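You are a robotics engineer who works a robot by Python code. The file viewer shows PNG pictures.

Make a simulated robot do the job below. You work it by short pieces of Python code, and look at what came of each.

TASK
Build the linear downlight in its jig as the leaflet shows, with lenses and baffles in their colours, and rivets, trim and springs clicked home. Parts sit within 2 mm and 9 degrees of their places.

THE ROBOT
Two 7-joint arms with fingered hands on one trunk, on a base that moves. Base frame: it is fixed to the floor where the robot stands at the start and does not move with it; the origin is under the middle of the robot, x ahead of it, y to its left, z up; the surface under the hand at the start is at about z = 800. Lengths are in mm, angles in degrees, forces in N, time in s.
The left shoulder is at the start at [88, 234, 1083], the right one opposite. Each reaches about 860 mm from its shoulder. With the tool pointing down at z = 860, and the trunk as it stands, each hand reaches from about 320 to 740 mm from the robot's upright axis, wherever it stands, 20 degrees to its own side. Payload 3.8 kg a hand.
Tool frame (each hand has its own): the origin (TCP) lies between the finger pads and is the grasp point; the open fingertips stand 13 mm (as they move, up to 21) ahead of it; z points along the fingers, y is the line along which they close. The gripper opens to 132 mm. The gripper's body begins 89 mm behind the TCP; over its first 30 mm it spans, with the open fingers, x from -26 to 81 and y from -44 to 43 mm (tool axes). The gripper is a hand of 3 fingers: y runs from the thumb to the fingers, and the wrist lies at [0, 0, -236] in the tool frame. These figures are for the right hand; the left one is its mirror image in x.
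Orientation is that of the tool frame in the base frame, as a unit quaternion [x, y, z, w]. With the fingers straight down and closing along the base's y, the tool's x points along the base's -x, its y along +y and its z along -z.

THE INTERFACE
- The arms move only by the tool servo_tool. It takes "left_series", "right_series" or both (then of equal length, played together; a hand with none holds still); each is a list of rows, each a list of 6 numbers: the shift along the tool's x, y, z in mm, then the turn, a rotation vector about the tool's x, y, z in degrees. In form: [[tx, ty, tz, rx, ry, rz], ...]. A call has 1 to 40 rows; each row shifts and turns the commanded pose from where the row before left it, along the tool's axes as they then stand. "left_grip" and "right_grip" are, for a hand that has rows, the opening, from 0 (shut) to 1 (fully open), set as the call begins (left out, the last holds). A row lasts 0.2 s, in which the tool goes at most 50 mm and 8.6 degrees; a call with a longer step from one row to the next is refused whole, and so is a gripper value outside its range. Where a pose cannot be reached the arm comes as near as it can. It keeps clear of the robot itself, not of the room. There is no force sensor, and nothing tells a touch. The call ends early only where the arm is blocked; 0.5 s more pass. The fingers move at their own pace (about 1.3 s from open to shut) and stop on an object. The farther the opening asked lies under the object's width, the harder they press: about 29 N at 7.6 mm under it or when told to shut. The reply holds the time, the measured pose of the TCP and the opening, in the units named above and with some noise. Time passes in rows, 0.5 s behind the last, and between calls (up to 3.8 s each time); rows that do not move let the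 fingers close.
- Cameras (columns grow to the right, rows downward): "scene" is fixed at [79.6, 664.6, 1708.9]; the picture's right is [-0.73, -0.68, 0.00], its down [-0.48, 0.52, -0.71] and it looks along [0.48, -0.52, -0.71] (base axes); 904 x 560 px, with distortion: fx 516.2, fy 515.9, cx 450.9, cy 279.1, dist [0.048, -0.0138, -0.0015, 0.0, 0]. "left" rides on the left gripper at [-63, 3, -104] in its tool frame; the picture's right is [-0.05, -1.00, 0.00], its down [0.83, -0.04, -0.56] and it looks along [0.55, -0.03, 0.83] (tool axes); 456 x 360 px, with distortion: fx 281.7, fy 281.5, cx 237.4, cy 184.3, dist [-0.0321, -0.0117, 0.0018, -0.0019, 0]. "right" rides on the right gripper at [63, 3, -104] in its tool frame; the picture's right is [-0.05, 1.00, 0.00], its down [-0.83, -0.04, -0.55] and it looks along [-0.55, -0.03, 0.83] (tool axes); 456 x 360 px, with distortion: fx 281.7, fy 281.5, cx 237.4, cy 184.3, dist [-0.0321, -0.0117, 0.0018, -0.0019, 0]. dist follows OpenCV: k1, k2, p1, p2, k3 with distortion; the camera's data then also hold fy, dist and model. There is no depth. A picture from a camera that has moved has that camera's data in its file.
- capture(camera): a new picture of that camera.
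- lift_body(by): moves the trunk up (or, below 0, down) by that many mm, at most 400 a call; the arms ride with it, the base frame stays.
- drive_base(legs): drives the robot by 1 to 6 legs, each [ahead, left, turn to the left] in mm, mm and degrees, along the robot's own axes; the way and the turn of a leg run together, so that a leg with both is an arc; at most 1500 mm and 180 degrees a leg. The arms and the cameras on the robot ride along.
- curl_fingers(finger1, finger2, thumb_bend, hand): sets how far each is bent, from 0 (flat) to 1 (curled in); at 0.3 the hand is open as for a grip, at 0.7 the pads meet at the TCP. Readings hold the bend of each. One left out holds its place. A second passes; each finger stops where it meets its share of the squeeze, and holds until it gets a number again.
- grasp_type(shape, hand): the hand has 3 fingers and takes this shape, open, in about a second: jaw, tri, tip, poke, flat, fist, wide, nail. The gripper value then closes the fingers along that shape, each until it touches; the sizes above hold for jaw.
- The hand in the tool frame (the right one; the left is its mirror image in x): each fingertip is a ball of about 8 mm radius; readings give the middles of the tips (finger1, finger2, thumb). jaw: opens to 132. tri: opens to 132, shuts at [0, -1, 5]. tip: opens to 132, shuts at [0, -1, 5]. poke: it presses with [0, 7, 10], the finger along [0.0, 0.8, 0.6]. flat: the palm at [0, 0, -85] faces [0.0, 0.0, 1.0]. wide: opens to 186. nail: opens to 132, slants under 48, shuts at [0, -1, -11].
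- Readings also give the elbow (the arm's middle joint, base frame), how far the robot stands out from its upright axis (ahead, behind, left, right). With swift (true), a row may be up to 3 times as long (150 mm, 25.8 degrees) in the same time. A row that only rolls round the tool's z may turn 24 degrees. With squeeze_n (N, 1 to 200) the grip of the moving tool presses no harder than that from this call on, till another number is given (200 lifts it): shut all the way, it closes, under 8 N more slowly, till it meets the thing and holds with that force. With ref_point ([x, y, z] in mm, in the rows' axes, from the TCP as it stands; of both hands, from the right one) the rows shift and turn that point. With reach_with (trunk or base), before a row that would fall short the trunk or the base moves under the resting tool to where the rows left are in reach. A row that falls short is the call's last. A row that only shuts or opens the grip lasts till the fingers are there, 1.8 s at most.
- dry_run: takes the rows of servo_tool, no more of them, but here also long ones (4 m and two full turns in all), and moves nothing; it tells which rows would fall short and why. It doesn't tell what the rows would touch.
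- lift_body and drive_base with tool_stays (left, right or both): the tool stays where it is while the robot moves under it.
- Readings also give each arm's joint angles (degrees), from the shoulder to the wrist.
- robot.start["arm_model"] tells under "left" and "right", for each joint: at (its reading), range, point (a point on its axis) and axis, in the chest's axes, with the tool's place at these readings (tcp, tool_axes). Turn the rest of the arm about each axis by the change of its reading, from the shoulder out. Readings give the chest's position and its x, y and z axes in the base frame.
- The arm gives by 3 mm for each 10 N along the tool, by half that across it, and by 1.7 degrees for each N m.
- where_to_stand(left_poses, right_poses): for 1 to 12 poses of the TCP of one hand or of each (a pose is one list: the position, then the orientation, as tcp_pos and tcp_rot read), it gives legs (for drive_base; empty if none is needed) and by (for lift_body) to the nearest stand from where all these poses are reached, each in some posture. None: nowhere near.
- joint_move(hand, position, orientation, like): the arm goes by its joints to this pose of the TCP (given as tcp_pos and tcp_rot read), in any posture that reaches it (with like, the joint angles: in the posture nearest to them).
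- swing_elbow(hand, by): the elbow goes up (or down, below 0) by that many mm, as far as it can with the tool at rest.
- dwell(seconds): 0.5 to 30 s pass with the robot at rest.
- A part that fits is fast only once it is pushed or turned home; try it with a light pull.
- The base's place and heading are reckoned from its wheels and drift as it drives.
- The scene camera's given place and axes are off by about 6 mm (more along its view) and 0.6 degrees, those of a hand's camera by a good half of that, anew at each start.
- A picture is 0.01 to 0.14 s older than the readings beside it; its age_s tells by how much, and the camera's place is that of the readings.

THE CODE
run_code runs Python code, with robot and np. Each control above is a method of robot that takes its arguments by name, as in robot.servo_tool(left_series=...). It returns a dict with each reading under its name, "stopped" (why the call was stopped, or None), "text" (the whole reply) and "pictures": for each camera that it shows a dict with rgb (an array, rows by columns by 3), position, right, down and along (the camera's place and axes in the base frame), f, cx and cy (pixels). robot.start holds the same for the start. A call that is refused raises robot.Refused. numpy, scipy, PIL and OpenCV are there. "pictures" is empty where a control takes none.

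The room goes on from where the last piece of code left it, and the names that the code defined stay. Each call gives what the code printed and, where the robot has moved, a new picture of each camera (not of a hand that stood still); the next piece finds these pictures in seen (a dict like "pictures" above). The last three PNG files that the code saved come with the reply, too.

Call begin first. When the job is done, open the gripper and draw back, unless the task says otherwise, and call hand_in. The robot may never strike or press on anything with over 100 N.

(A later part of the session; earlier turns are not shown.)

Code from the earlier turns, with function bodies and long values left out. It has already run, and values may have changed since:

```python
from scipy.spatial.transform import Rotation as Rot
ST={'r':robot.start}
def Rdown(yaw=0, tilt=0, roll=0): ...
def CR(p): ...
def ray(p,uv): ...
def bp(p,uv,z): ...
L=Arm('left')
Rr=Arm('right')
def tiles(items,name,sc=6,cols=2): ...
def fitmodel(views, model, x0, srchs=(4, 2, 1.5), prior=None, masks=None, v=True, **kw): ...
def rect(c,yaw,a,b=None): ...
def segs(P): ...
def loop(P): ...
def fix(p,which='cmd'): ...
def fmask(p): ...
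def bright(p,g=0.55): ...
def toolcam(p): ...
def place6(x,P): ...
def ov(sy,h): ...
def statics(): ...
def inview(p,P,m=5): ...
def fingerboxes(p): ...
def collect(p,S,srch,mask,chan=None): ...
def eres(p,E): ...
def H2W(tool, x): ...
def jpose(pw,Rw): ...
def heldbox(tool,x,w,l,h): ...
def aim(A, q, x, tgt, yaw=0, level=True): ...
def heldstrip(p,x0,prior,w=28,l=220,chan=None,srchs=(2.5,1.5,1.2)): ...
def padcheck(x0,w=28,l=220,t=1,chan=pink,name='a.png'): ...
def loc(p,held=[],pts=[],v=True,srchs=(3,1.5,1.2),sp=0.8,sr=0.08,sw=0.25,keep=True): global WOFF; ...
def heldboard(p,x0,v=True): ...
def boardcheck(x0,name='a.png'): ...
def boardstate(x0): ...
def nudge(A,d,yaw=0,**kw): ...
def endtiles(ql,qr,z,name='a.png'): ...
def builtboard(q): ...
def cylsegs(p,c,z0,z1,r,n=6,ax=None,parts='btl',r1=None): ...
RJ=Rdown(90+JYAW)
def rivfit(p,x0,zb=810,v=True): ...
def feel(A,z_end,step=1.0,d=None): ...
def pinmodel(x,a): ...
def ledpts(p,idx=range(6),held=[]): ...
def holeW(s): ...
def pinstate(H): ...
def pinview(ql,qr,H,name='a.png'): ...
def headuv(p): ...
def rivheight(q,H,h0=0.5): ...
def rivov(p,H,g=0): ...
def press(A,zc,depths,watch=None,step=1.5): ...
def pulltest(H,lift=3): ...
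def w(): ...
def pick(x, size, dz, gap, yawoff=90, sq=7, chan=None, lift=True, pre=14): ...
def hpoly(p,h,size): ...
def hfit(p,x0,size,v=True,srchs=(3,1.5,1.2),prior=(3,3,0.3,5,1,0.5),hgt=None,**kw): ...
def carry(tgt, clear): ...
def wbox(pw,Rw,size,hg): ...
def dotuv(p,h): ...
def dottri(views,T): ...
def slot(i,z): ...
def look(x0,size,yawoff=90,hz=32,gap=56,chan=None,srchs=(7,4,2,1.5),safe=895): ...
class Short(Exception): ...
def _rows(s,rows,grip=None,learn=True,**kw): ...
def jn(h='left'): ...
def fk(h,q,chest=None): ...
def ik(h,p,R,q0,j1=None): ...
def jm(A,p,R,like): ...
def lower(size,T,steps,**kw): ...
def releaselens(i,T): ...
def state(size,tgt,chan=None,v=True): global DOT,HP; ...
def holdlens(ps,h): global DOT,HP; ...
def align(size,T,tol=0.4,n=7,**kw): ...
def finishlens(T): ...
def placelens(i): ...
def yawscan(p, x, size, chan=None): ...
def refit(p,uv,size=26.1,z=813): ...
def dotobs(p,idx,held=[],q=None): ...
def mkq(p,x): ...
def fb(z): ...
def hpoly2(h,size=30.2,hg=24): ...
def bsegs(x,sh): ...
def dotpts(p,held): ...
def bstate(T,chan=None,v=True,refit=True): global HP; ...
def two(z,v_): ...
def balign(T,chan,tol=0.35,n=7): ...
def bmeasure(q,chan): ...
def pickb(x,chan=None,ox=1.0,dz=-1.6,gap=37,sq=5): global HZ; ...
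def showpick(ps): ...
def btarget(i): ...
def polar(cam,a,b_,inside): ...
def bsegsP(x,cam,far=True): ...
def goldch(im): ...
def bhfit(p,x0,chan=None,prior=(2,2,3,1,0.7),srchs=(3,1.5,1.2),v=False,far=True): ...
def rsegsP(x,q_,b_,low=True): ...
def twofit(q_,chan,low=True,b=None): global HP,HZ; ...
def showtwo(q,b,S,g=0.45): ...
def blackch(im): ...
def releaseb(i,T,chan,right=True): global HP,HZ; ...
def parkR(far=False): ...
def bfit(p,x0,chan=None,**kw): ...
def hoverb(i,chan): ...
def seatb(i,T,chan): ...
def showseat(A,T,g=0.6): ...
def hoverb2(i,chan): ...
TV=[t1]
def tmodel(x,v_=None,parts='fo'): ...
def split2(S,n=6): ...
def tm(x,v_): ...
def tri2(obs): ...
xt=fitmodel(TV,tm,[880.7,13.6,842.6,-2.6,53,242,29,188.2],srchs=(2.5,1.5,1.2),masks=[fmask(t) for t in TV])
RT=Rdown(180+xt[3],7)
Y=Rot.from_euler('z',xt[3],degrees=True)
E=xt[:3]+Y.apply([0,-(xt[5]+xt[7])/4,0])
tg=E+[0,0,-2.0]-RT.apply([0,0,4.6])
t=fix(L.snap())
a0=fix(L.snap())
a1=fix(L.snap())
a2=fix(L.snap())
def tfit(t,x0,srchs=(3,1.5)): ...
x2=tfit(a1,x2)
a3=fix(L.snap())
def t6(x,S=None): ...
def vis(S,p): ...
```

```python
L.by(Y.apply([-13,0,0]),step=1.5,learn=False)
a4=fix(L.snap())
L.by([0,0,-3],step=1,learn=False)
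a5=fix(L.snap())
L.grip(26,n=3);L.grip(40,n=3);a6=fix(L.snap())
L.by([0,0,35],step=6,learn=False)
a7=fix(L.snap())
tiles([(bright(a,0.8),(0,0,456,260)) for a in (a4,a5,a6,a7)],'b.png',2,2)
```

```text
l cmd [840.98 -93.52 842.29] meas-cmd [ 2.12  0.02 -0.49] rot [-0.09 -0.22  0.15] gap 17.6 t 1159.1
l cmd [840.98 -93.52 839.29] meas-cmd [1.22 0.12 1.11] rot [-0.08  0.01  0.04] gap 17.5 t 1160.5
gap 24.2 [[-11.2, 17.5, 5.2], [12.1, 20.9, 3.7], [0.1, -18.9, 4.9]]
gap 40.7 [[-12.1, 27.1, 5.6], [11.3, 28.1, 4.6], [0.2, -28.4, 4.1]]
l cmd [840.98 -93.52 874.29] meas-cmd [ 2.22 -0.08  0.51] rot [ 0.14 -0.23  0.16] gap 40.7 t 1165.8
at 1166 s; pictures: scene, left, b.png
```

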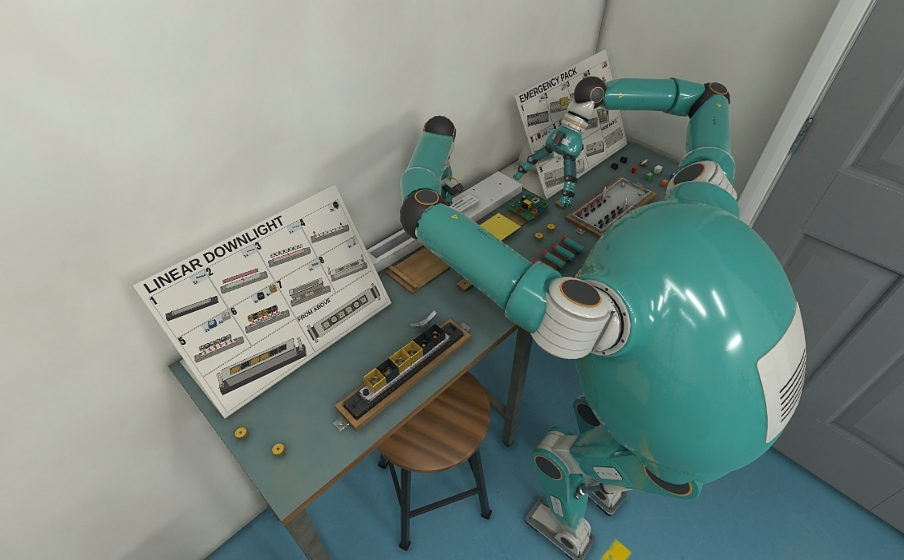

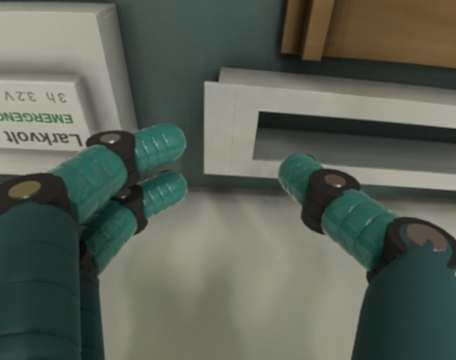

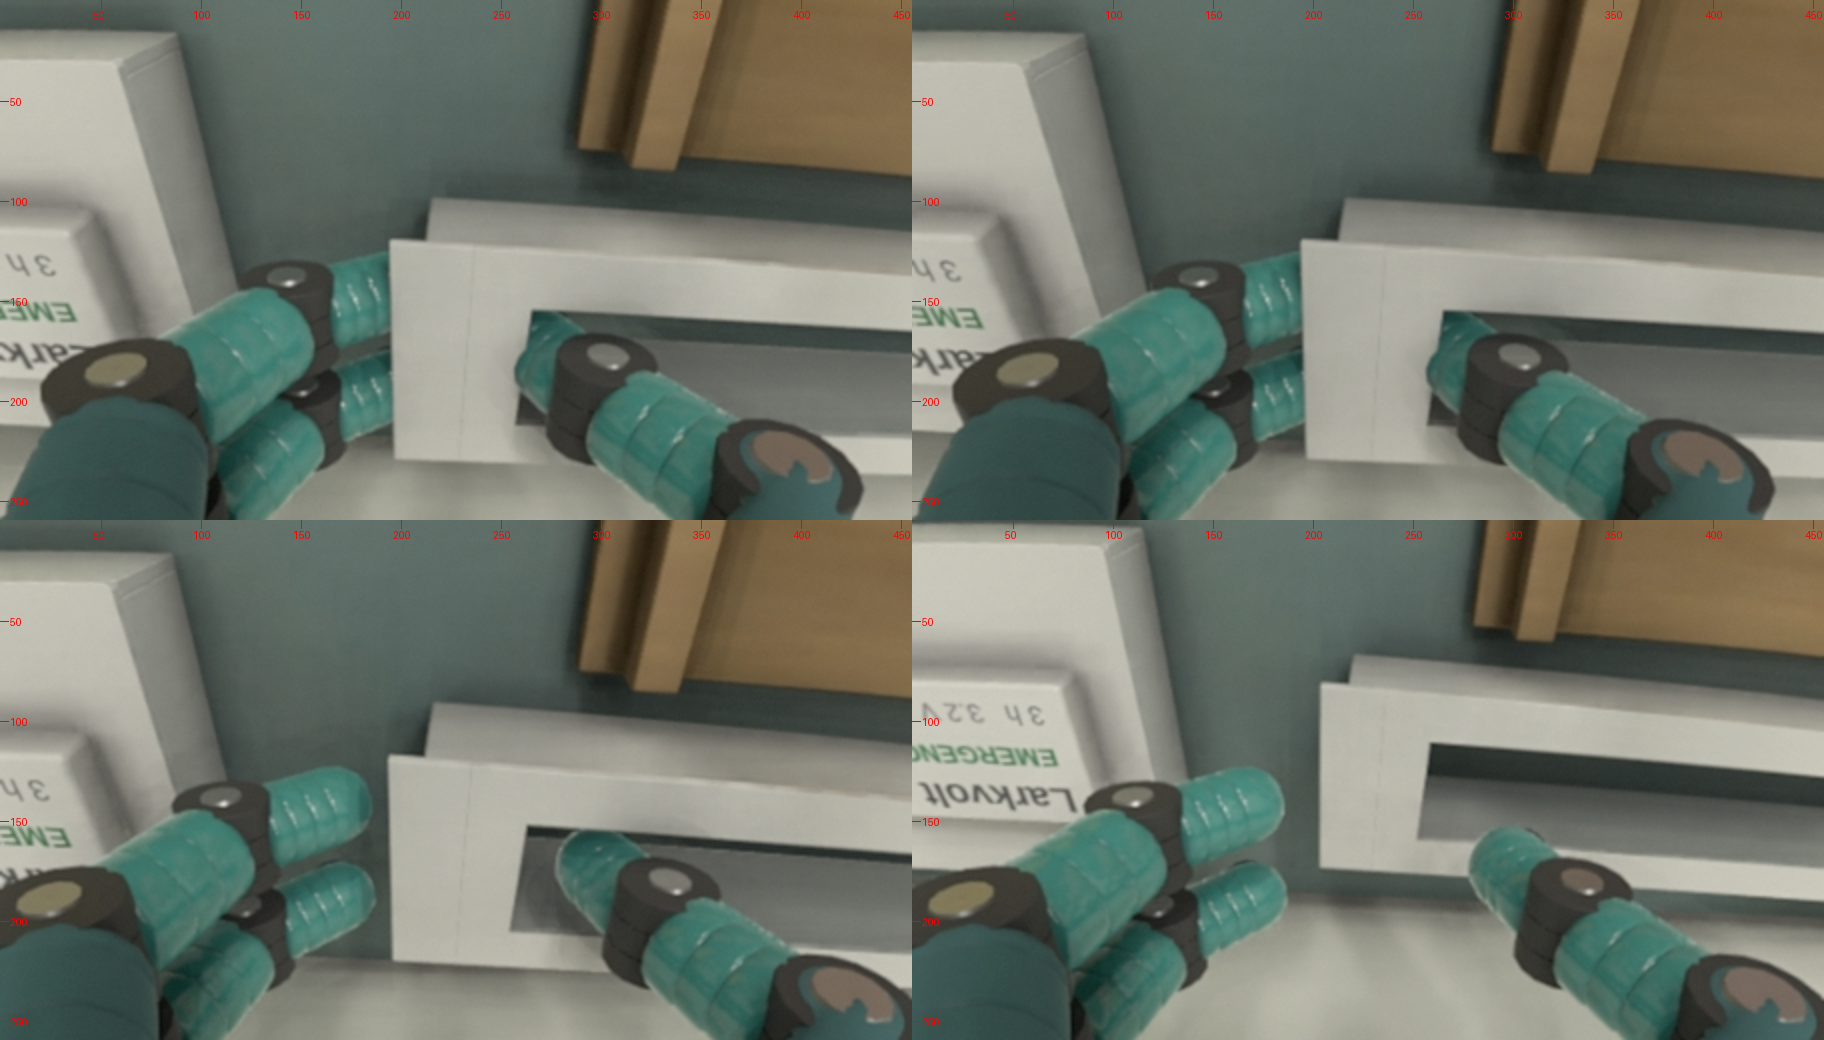

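```python
print('table back edge',bp(a7,np.array([[195,186],[260,189]]),800))
TW=[a7]
L.grip(75,n=3)
for P,R_ in (([835,-20,900],RT),([835,70,900],RT),([825,110,935],RJ),([825,20,915],RJ),([825,-70,900],RJ)):
    if P[1]==110: P=[825,65,935]
    L.go(P,R_,q=True);TW.append(fix(L.snap()))
def tm(x,v_):
    S=t6([x[0],x[1],x[2],x[3],0,0]) if len(x)==4 else None
    return S
def tfull(x,v_,body=True):
    fw,fl,ow,ol=x[4:8];o=[]
    for P in (rect(x[:3],x[3],fw,fl),rect(x[:3],x[3],ow,ol)):
        for j,(a,b_) in enumerate(segs(P)):
            k=1 if j%2==0 else 8
            o+=[(a+(b_-a)*i/k,a+(b_-a)*(i+1)/k) for i in range(k)]
    return o
x0=np.r_[849,14,841.5,-4.3,xt[4:8]]
tiles([(bright(t,0.8),(0,0,456,360),[np.array(s_) for s_ in vis(tfull(x0,t),t)]) for t in TW],'b.png',1,3)
print(bp(a7,np.array([[204.5,81.5],[259.5,111.5],[254,159.5],[450,127.5]]),841.5))
```

```text
table back edge [[ 911.96 -123.51  800.  ]
 [ 914.26  -72.54  800.  ]]
gap 73.8 [[-11.7, 45.3, 4.4], [13.0, 45.1, 4.9], [-0.2, -45.9, 3.6]]
[[ 813.72 -106.09  841.5 ]
 [ 827.86  -80.72  841.5 ]
 [ 856.07  -81.93  841.5 ]
 [ 833.96   16.71  841.5 ]]
at 1176 s; pictures: scene, left, b.png
```

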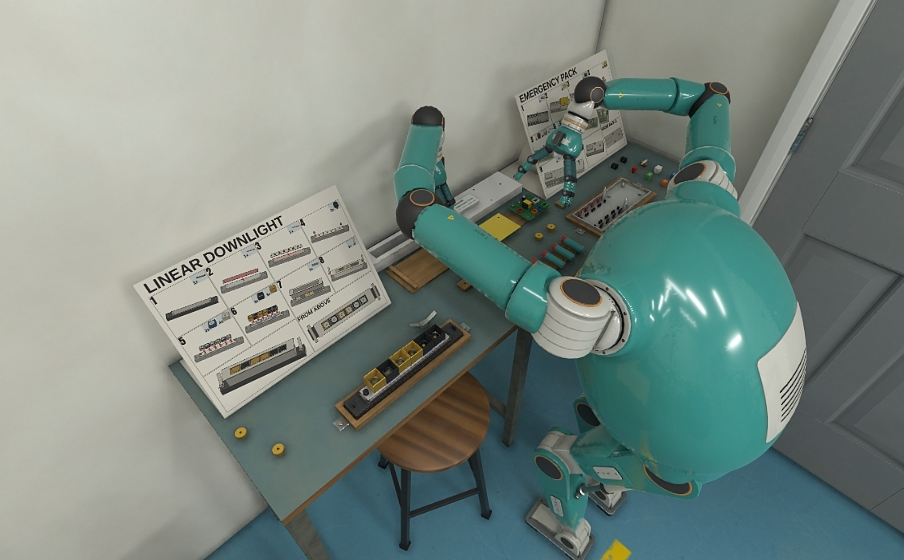

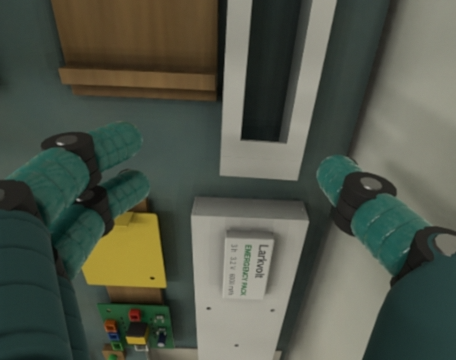

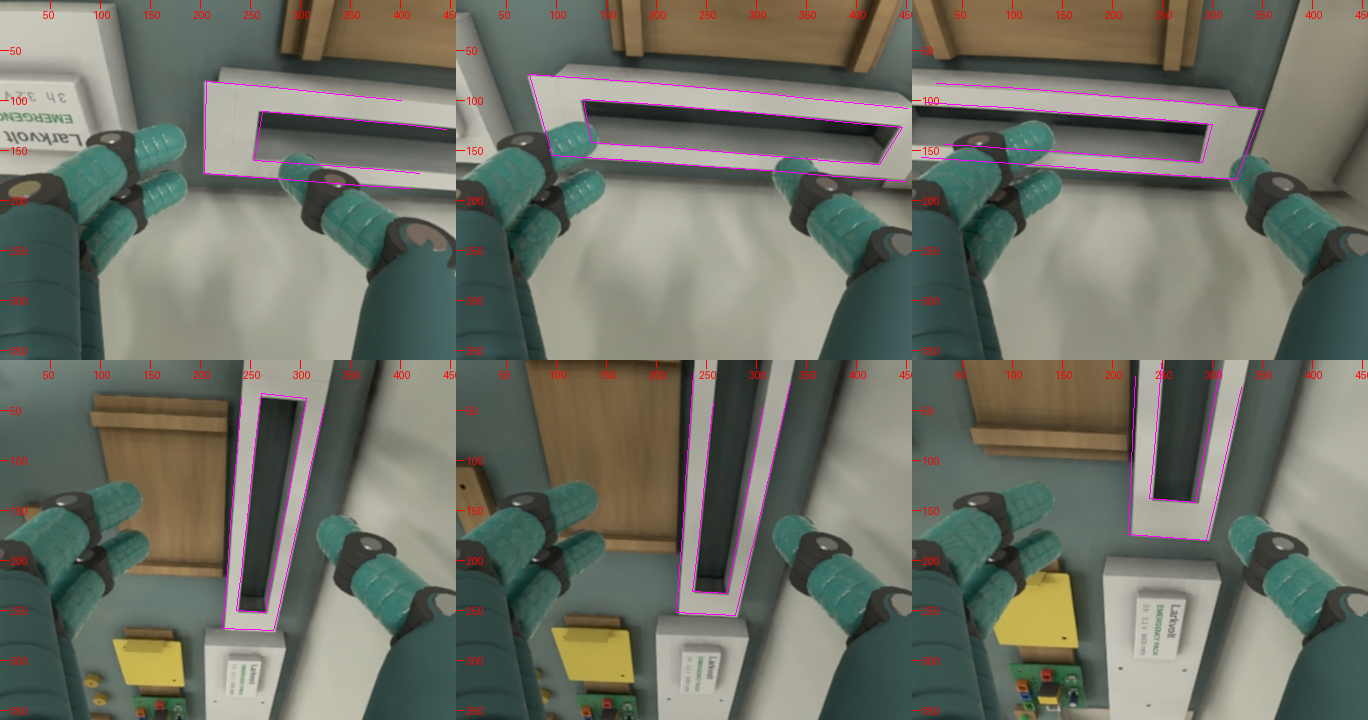

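```python
def edgepts(p,A,B,*a,_e=edgepts,**k):
    # skip pieces whose ends lie far outside the picture (the lens model folds there)
    c=(np.array([A,B])-p['position'])@CR(p).T
    if (c[:,2]<5).any() or (np.hypot(c[:,0],c[:,1])/c[:,2]>1.35).any(): return []
    return _e(p,A,B,*a,**k)
def tfull2(x,v_):
    o=tfull(x,v_)
    if v_ is TW[0] or v_ is TW[1] or v_ is TW[2]:
        P=rect([x[0],x[1],800],x[3],x[8],x[9]);a,b_=P[1],P[2]
        o+=[(a+(b_-a)*i/8,a+(b_-a)*(i+1)/8) for i in range(8)]
        if v_ is not TW[2]:o+=[(P[2],P[2]+[0,0,14])]
        if v_ is not TW[0]:o+=[(P[1],P[1]+[0,0,14])]
    return o
xt2=fitmodel(TW,tfull2,np.r_[848.5,14,841.5,-3.9,xt[4:8],39.5,229.5],srchs=(3,2,1.2),masks=[fmask(t) for t in TW])
tiles([(bright(t,0.8),b_,[np.array(s_) for s_ in vis(tfull2(xt2,t),t)]) for t,b_ in zip([TW[0],TW[2],TW[3],TW[5]],[(180,50,330,200),(220,60,370,210),(210,0,360,150),(190,60,340,210)])],'b.png',5,2)
```

```text
fit [850.08  12.3  838.98  -3.78  53.34 244.33  29.06 189.49  42.93 230.37] n 2423 med|r| 0.16
at 1176 s; pictures: b.png
```

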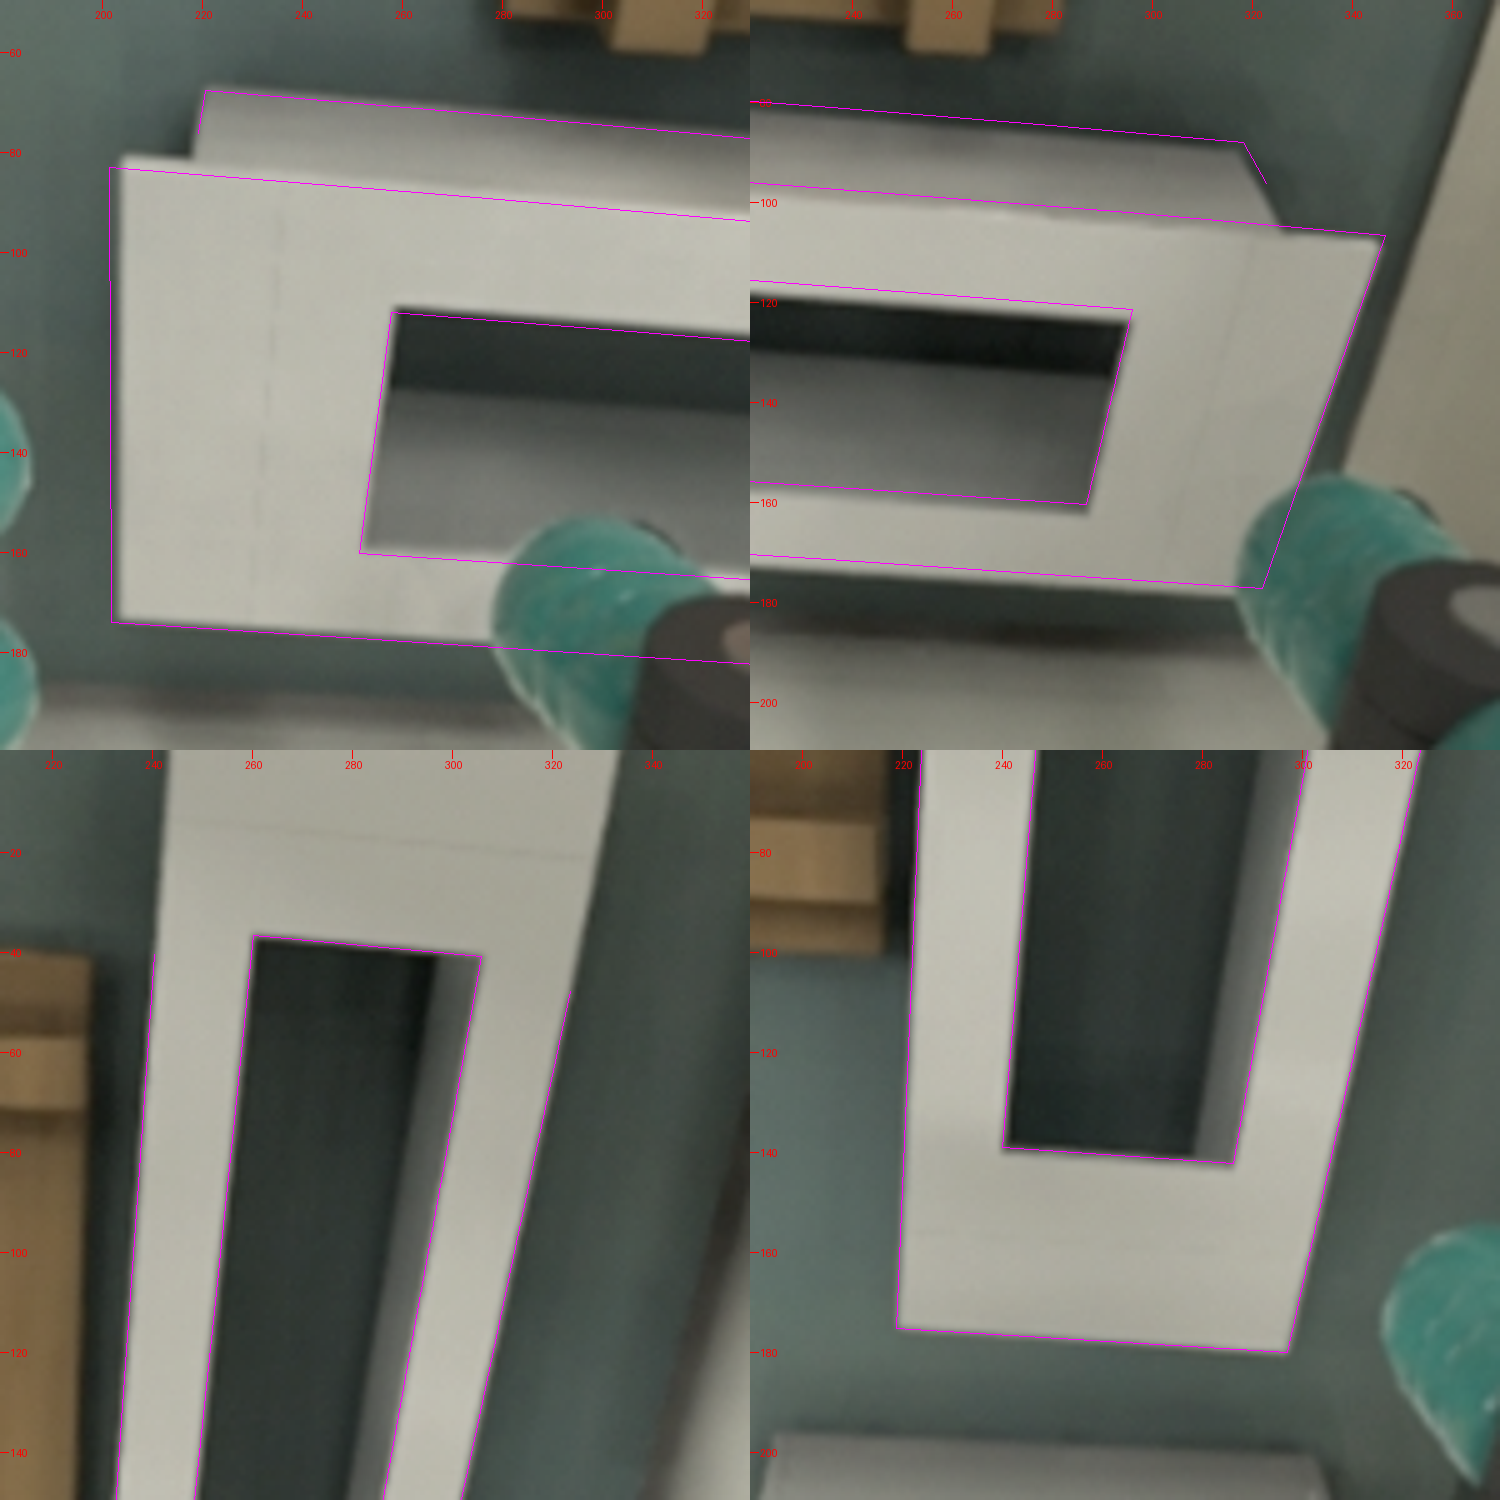

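```python
L.go([825,12,900],Rdown(86.2),q=True);L.grip(60,n=3)
p=fix(L.snap());t=toolcam(p)
tiles([(bright(p,0.7),(290,130,456,300))],'b.png',6,1)
def onplane(t,uv,y):
    d=ray(t,uv)[0];o=np.array(t['position']);return o+d*(y-o[1])/d[1]
print(ST['r']['left_fingertips'])
```

```text
gap 59.4 [[-11.3, 38.1, 4.8], [12.0, 37.5, 5.3], [-0.6, -39.5, 3.4]]
[[-11.3, 38.1, 4.8], [12.0, 37.5, 5.3], [-0.6, -39.5, 3.4]]
at 1179 s; pictures: scene, left, b.png
```

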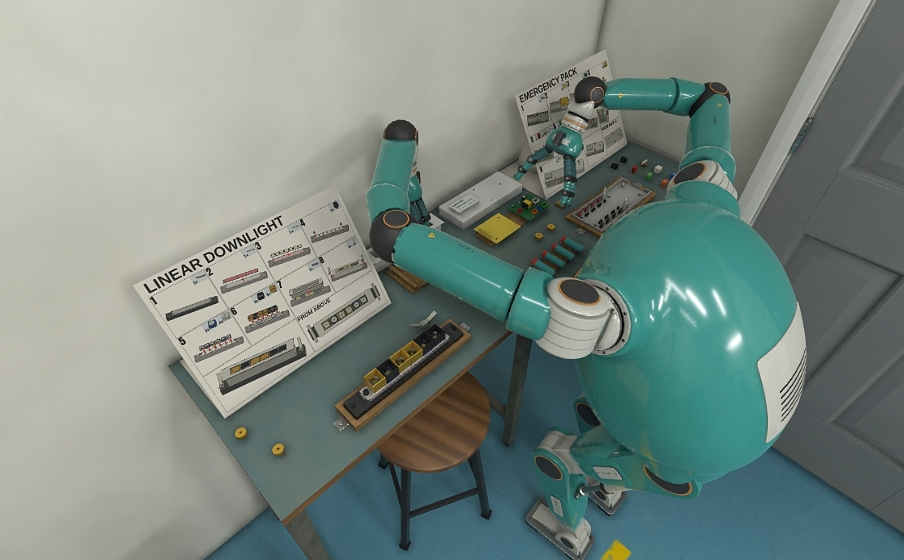

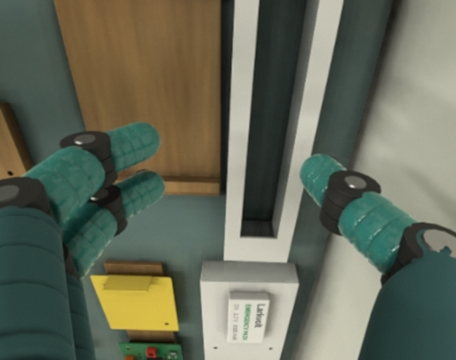

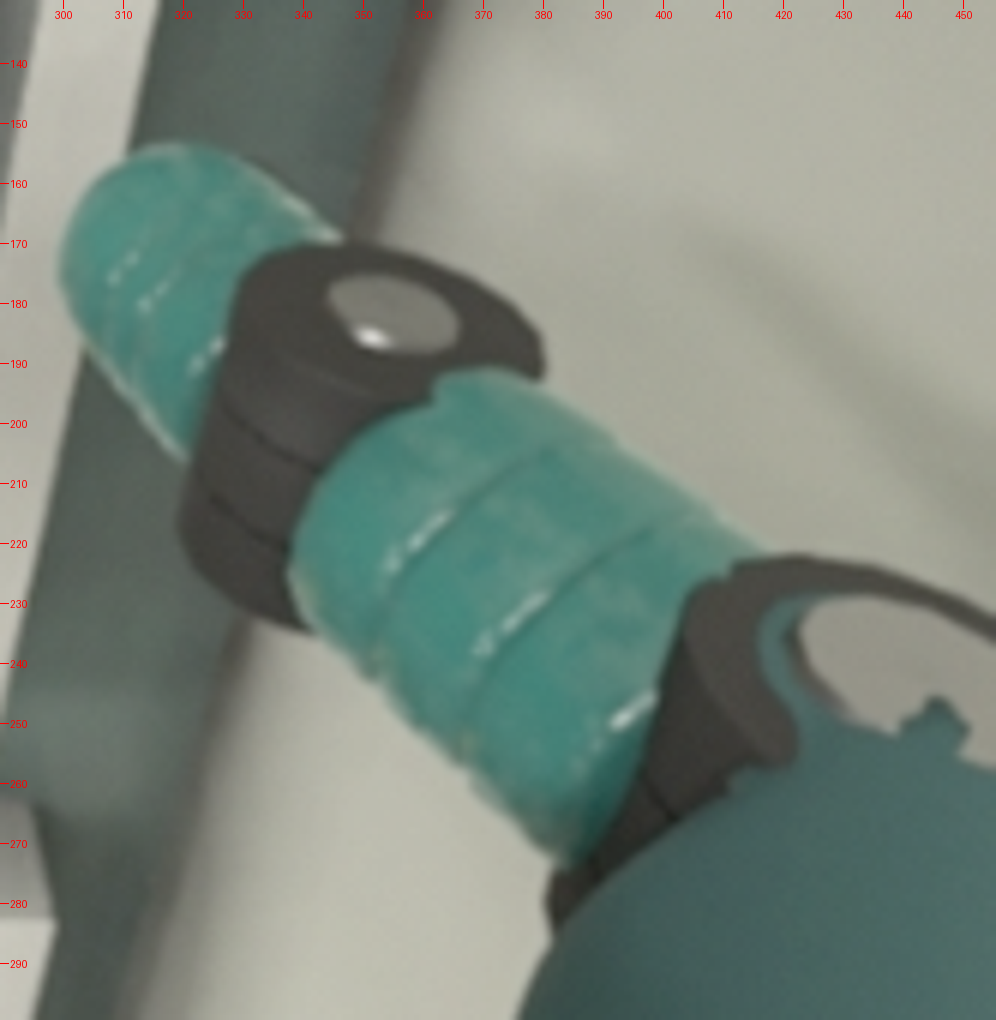

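```python
print(onplane(t,np.array([[355,182]]),10),onplane(t,np.array([[380,187]]),9),onplane(t,np.array([[444,243]]),12))
L.go([700,0,930],RJ,q=True)
Rr.go([700,-150,960],Rdown(87.3,-52),q=True)
L.snap();b=fix(Rr.snap(0))
tiles([(bright(b,0.7),(130,100,360,360),[[L.p+RJ.apply([0,-y,0]),L.p+RJ.apply([0,-y,-140])] for y in (-70,0,60,70,80)])],'b.png',4,1)
```

```text
[44.09 10.   16.4 ] [53.32  9.   17.36] [56.94 12.   47.92]
at 1182 s; pictures: scene, right, left, b.png
```

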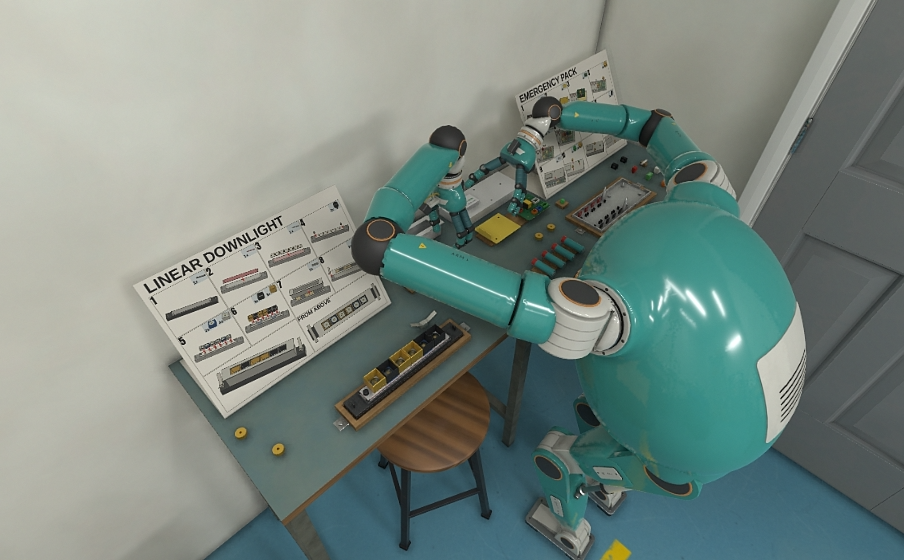

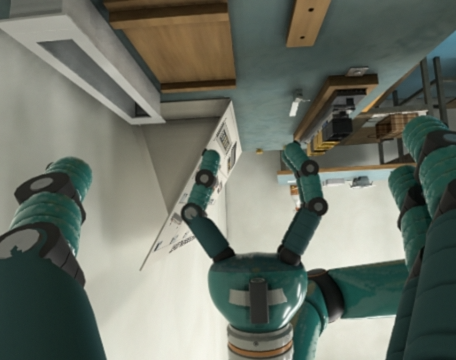

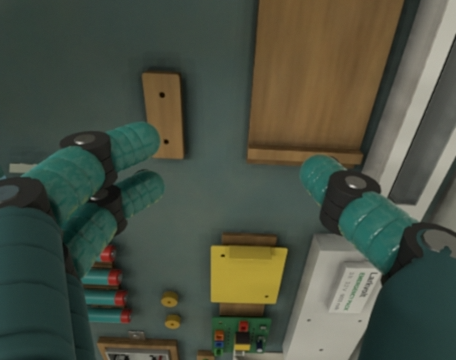

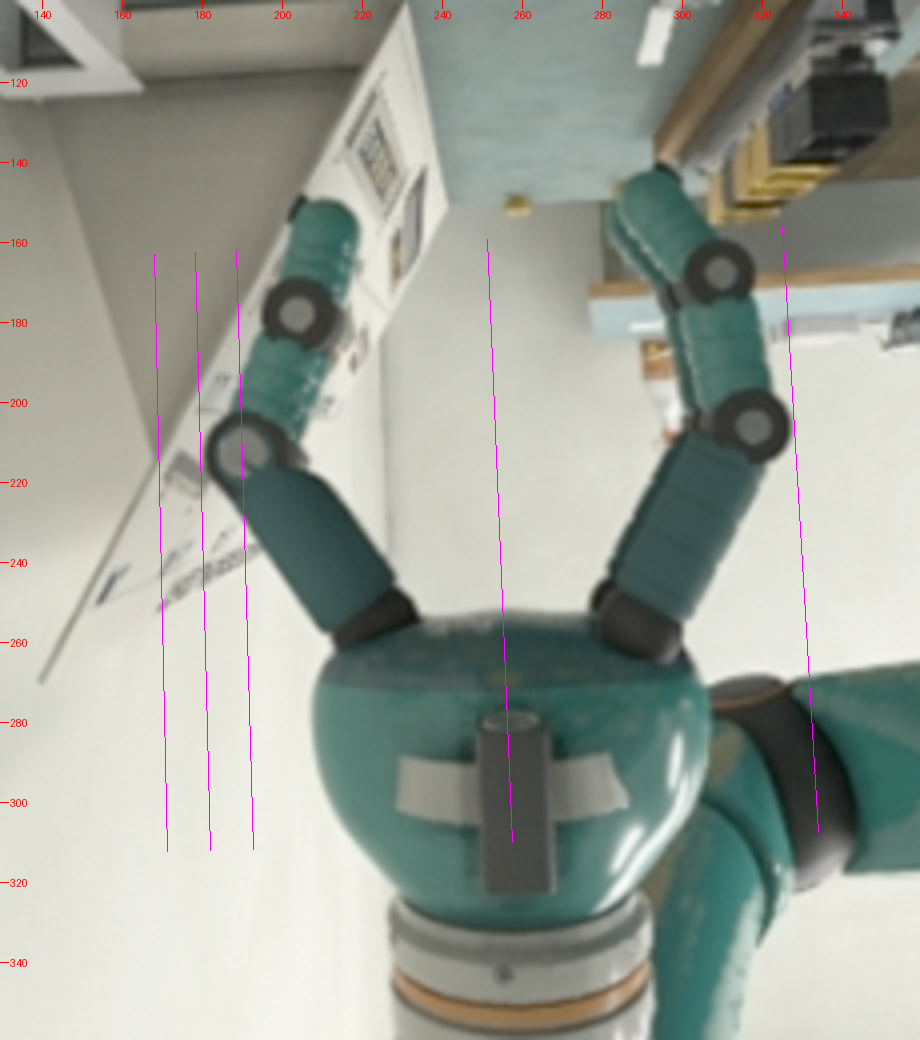

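```python
RH=Rdown(87.3,-52)
Rr.go([760,-190,940],RH,q=True);print(Rr.dry([820,-165,868],RH));Rr.go([820,-165,868],RH,step=20)
Rg=Rdown(86.2);L.go([820,12.4,900],Rg,q=True);L.go([849.3,12.4,875],Rg,step=10)
p=fix(L.snap());b=fix(Rr.snap(0))
sh=np.array([53,243.3,28.7,189.6])
x=fitmodel([p],lambda x,v_:tfull(np.r_[x[0],x[1],841.5,x[2],sh],v_),[849.5,12.5,-3.8],srchs=(3,1.5),masks=[fmask(p)])
tiles([(bright(p,0.8),(100,0,400,300),[np.array(s_) for s_ in vis(tfull(np.r_[x[0],x[1],841.5,x[2],sh],p),p)]),(bright(b,0.7),(130,70,280,220))][:1],'a.png',3,2)
tiles([(bright(b,0.7),(130,80,290,240))],'b.png',6,1)
```

```text
every row is in reach
r cmd [ 820.01 -165.03  867.96] meas-cmd [ 0.99 -0.57  0.34] rot [-0.05  0.3   0.05] gap 131.3 t 1184.4
l cmd [849.33  12.43 874.95] meas-cmd [ 1.17  0.77 -1.15] rot [-0.15  0.16 -0.01] gap 60.0 t 1186.9
fit [848.5   12.89  -3.81] n 594 med|r| 0.29
at 1187 s; pictures: scene, right, left, a.png, b.png
```

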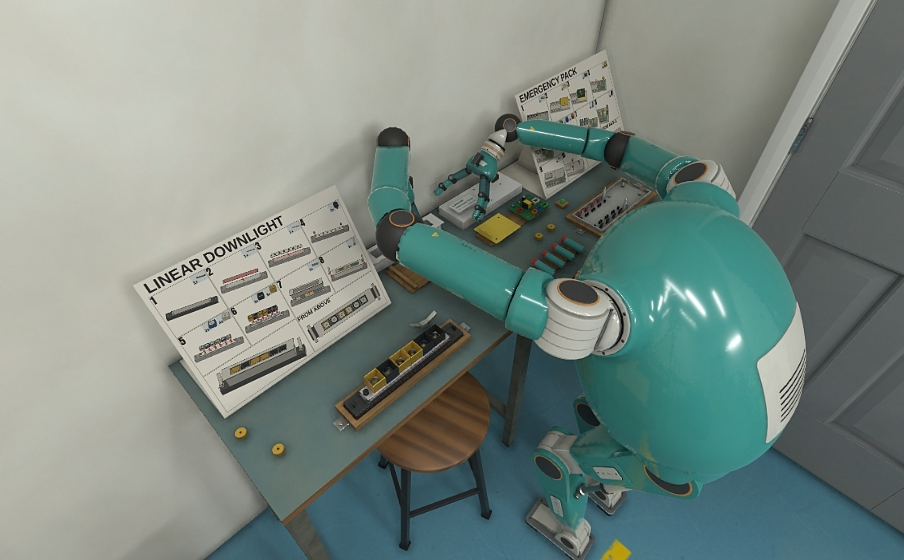

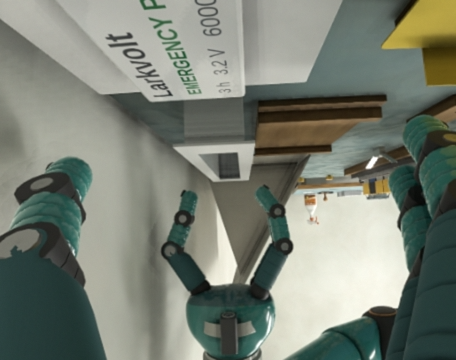

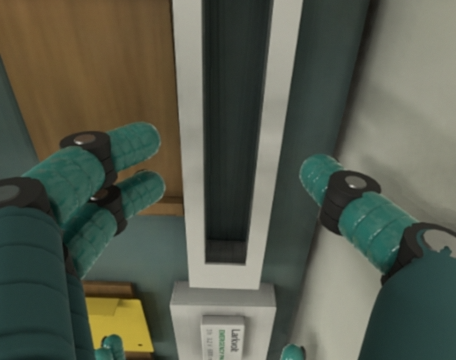

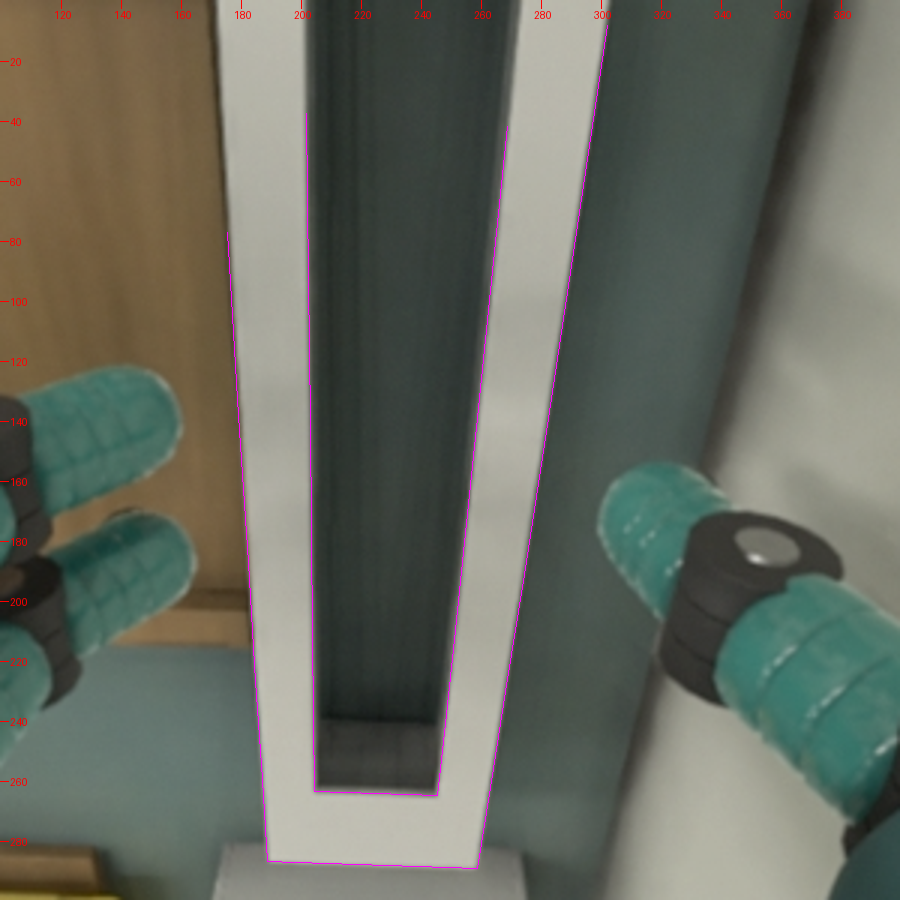

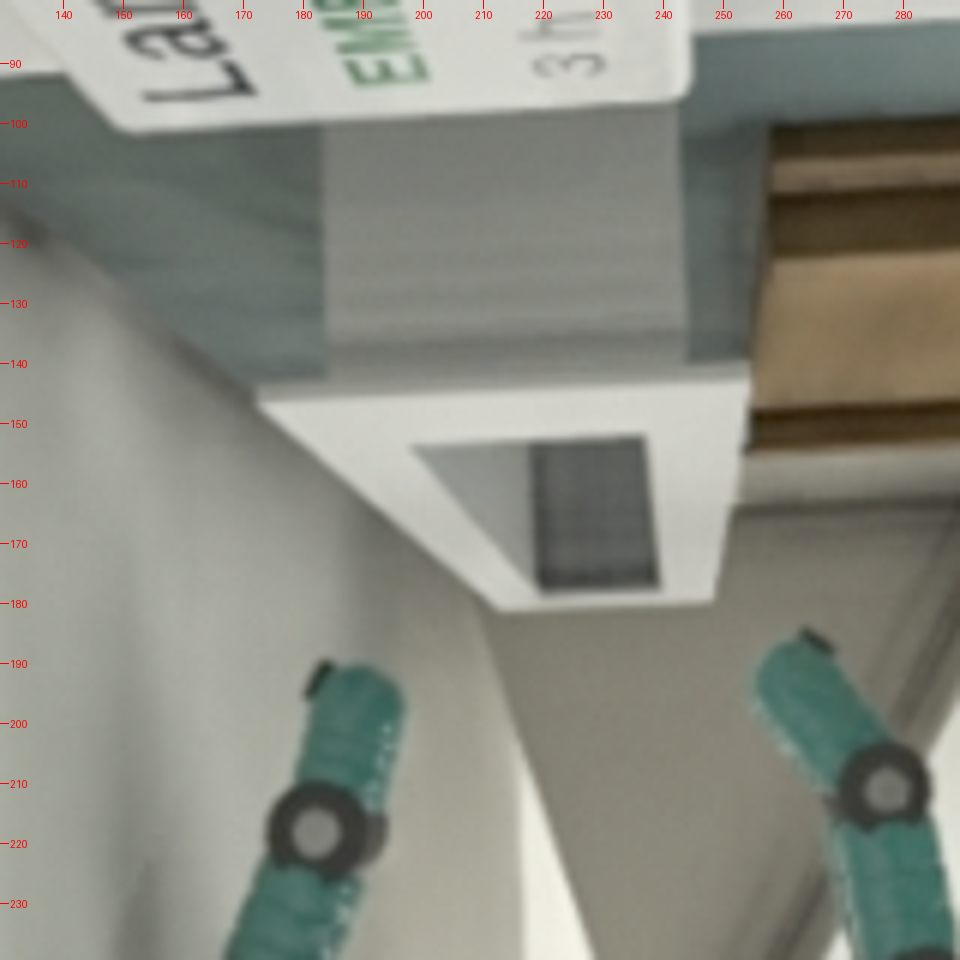

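```python
L.go([847.9,12.9,860],Rg,step=8,learn=False,q=True)
L.go([847.9,12.9,822.5],Rg,step=4,learn=False)
a0=fix(L.snap());b0=fix(Rr.snap(0))
L.grip(49,n=3)
L.go([847.9,12.9,819.3],Rg,step=1.5,learn=False)
a1=fix(L.snap());b1=fix(Rr.snap(0))
L.grip(0,n=5,squeeze_n=15)
a2=fix(L.snap());b2=fix(Rr.snap(0))
tiles([(bright(a,0.8),(0,0,456,360)) for a in (a1,a2)],'a.png',2,2)
tiles([(bright(b,0.7),(150,100,300,220)) for b in (b0,b1,b2)],'b.png',4,3)
```

```text
l cmd [847.9  12.9 822.5] meas-cmd [0.5 0.  0.5] rot [-0.24  0.09  0.15] gap 60.0 t 1190.5
gap 48.9 [[-12.0, 33.3, 4.4], [11.7, 33.2, 5.8], [0.2, -32.8, 3.7]]
l cmd [847.9  12.9 819.3] meas-cmd [ 1.3 -0.6  1.9] rot [-0.24  0.09  0.15] gap 48.9 t 1192.9
gap 35.1 [[-11.4, 24.5, 5.0], [12.5, 24.9, 5.1], [-0.6, -26.0, 4.2]]
at 1196 s; pictures: scene, left, a.png, b.png
```

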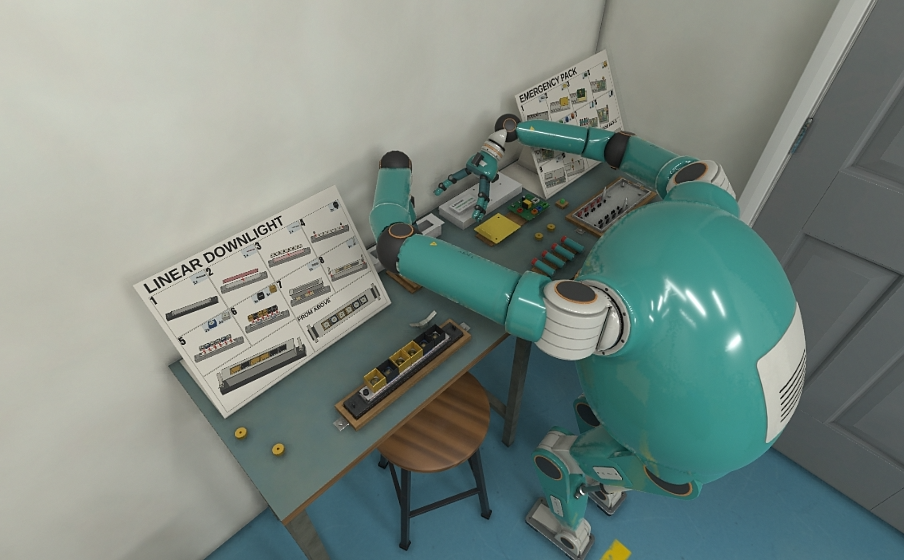

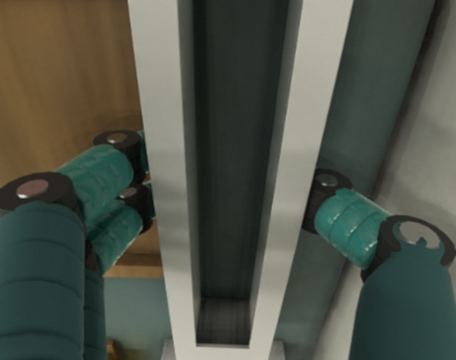

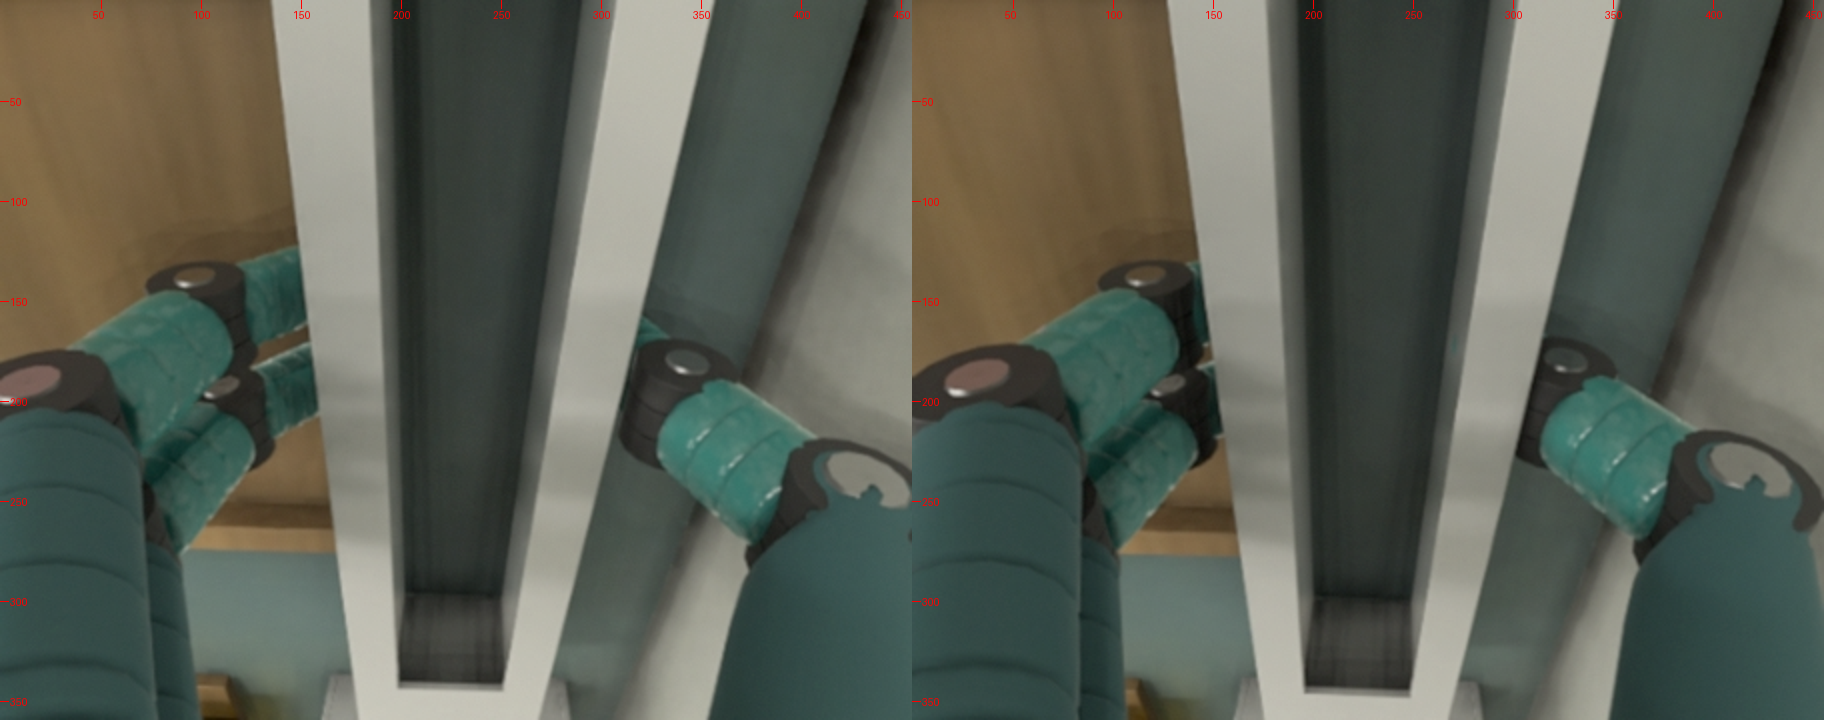

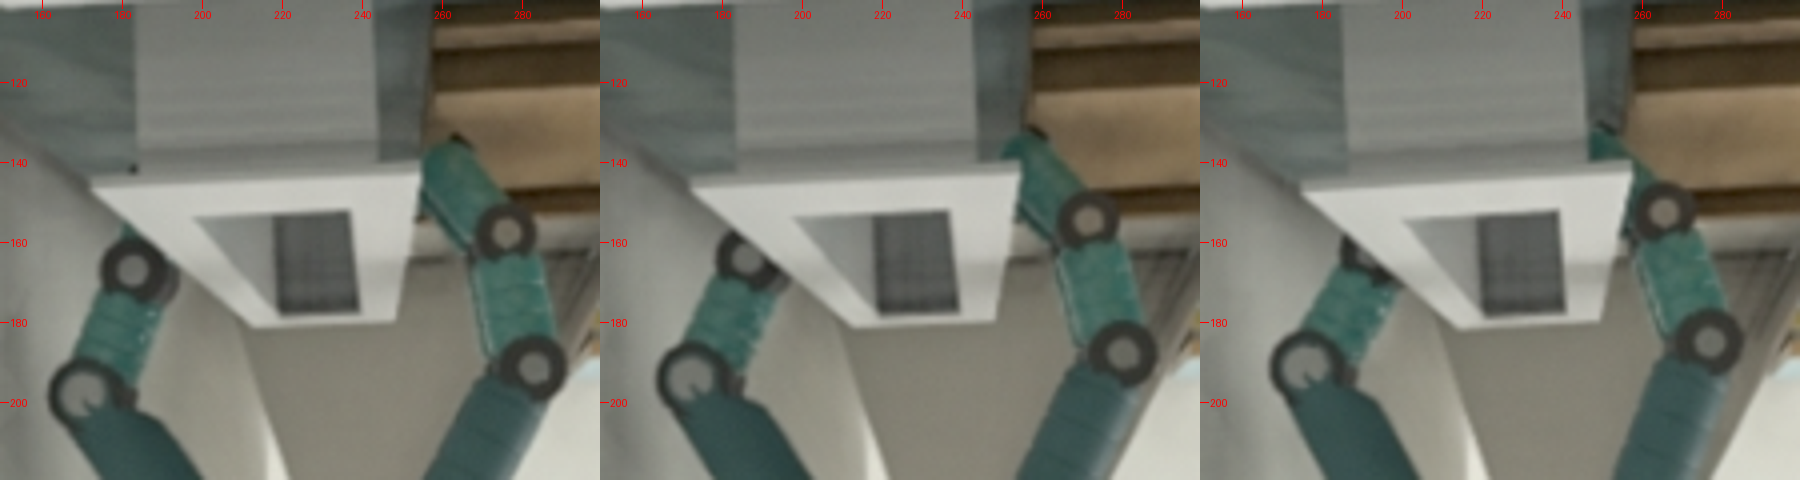

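```python
L.by([0,0,8],step=2,learn=False,q=True)
a3=fix(L.snap());b3=fix(Rr.snap(0))
L.by([0,0,52],step=6,learn=False,q=True)
L.by([-25,0,0],step=6,learn=False)
a4=fix(L.snap());b4=fix(Rr.snap(0))
TS=np.array([53,243.3,28.7,189.6])
def tsegs(x,sh=None,end=True):
    fw,fl,ow,ol=TS if sh is None else sh;o=[]
    for P in (rect([0,0,0],0,fw,fl),rect([0,0,0],0,ow,ol)):
        P=place6(x,P)
        for j,(a,b_) in enumerate(segs(P)):
            k=1 if j%2==0 else 8
            o+=[(a+(b_-a)*i/k,a+(b_-a)*(i+1)/k) for i in range(k)]
    return o
def thfit(p,x0,prior=(3,3,3,3,3,3),srchs=(4,2,1.2),v=True):
    t=toolcam(p);return fitmodel([t],lambda x,_:tsegs(x),np.array(x0,float),srchs=srchs,prior=prior,masks=[fmask(p)],v=v)
h1=thfit(a1,[0.6,0,22,0,0,0]);h2=thfit(a2,h1+[-1.3,0,0.7,0,0,0],srchs=(6,3,1.5));h3=thfit(a3,h2);h4=thfit(a4,h3)
tiles([(bright(toolcam(a4),0.8),(0,0,456,360),[np.array(s_) for s_ in vis(tsegs(h4),toolcam(a4))]),(bright(b4,0.7),(0,0,456,360))],'a.png',2,2)
```

```text
l cmd [822.9  12.9 879.3] meas-cmd [ 1.2  0.7 -0.5] rot [-0.25 -0.07  0.15] gap 34.7 t 1201.0
fit [ 1.29  4.5  23.04  0.01  0.14  5.39] n 482 med|r| 0.06
fit [-0.19  3.98 24.43  0.02  0.08  4.7 ] n 507 med|r| 0.07
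fit [-0.28  4.55 24.36  0.01 -0.03  4.6 ] n 497 med|r| 0.07
fit [-0.31  5.5  24.5  -0.   -0.01  5.03] n 500 med|r| 0.1
at 1202 s; pictures: scene, left, a.png
```

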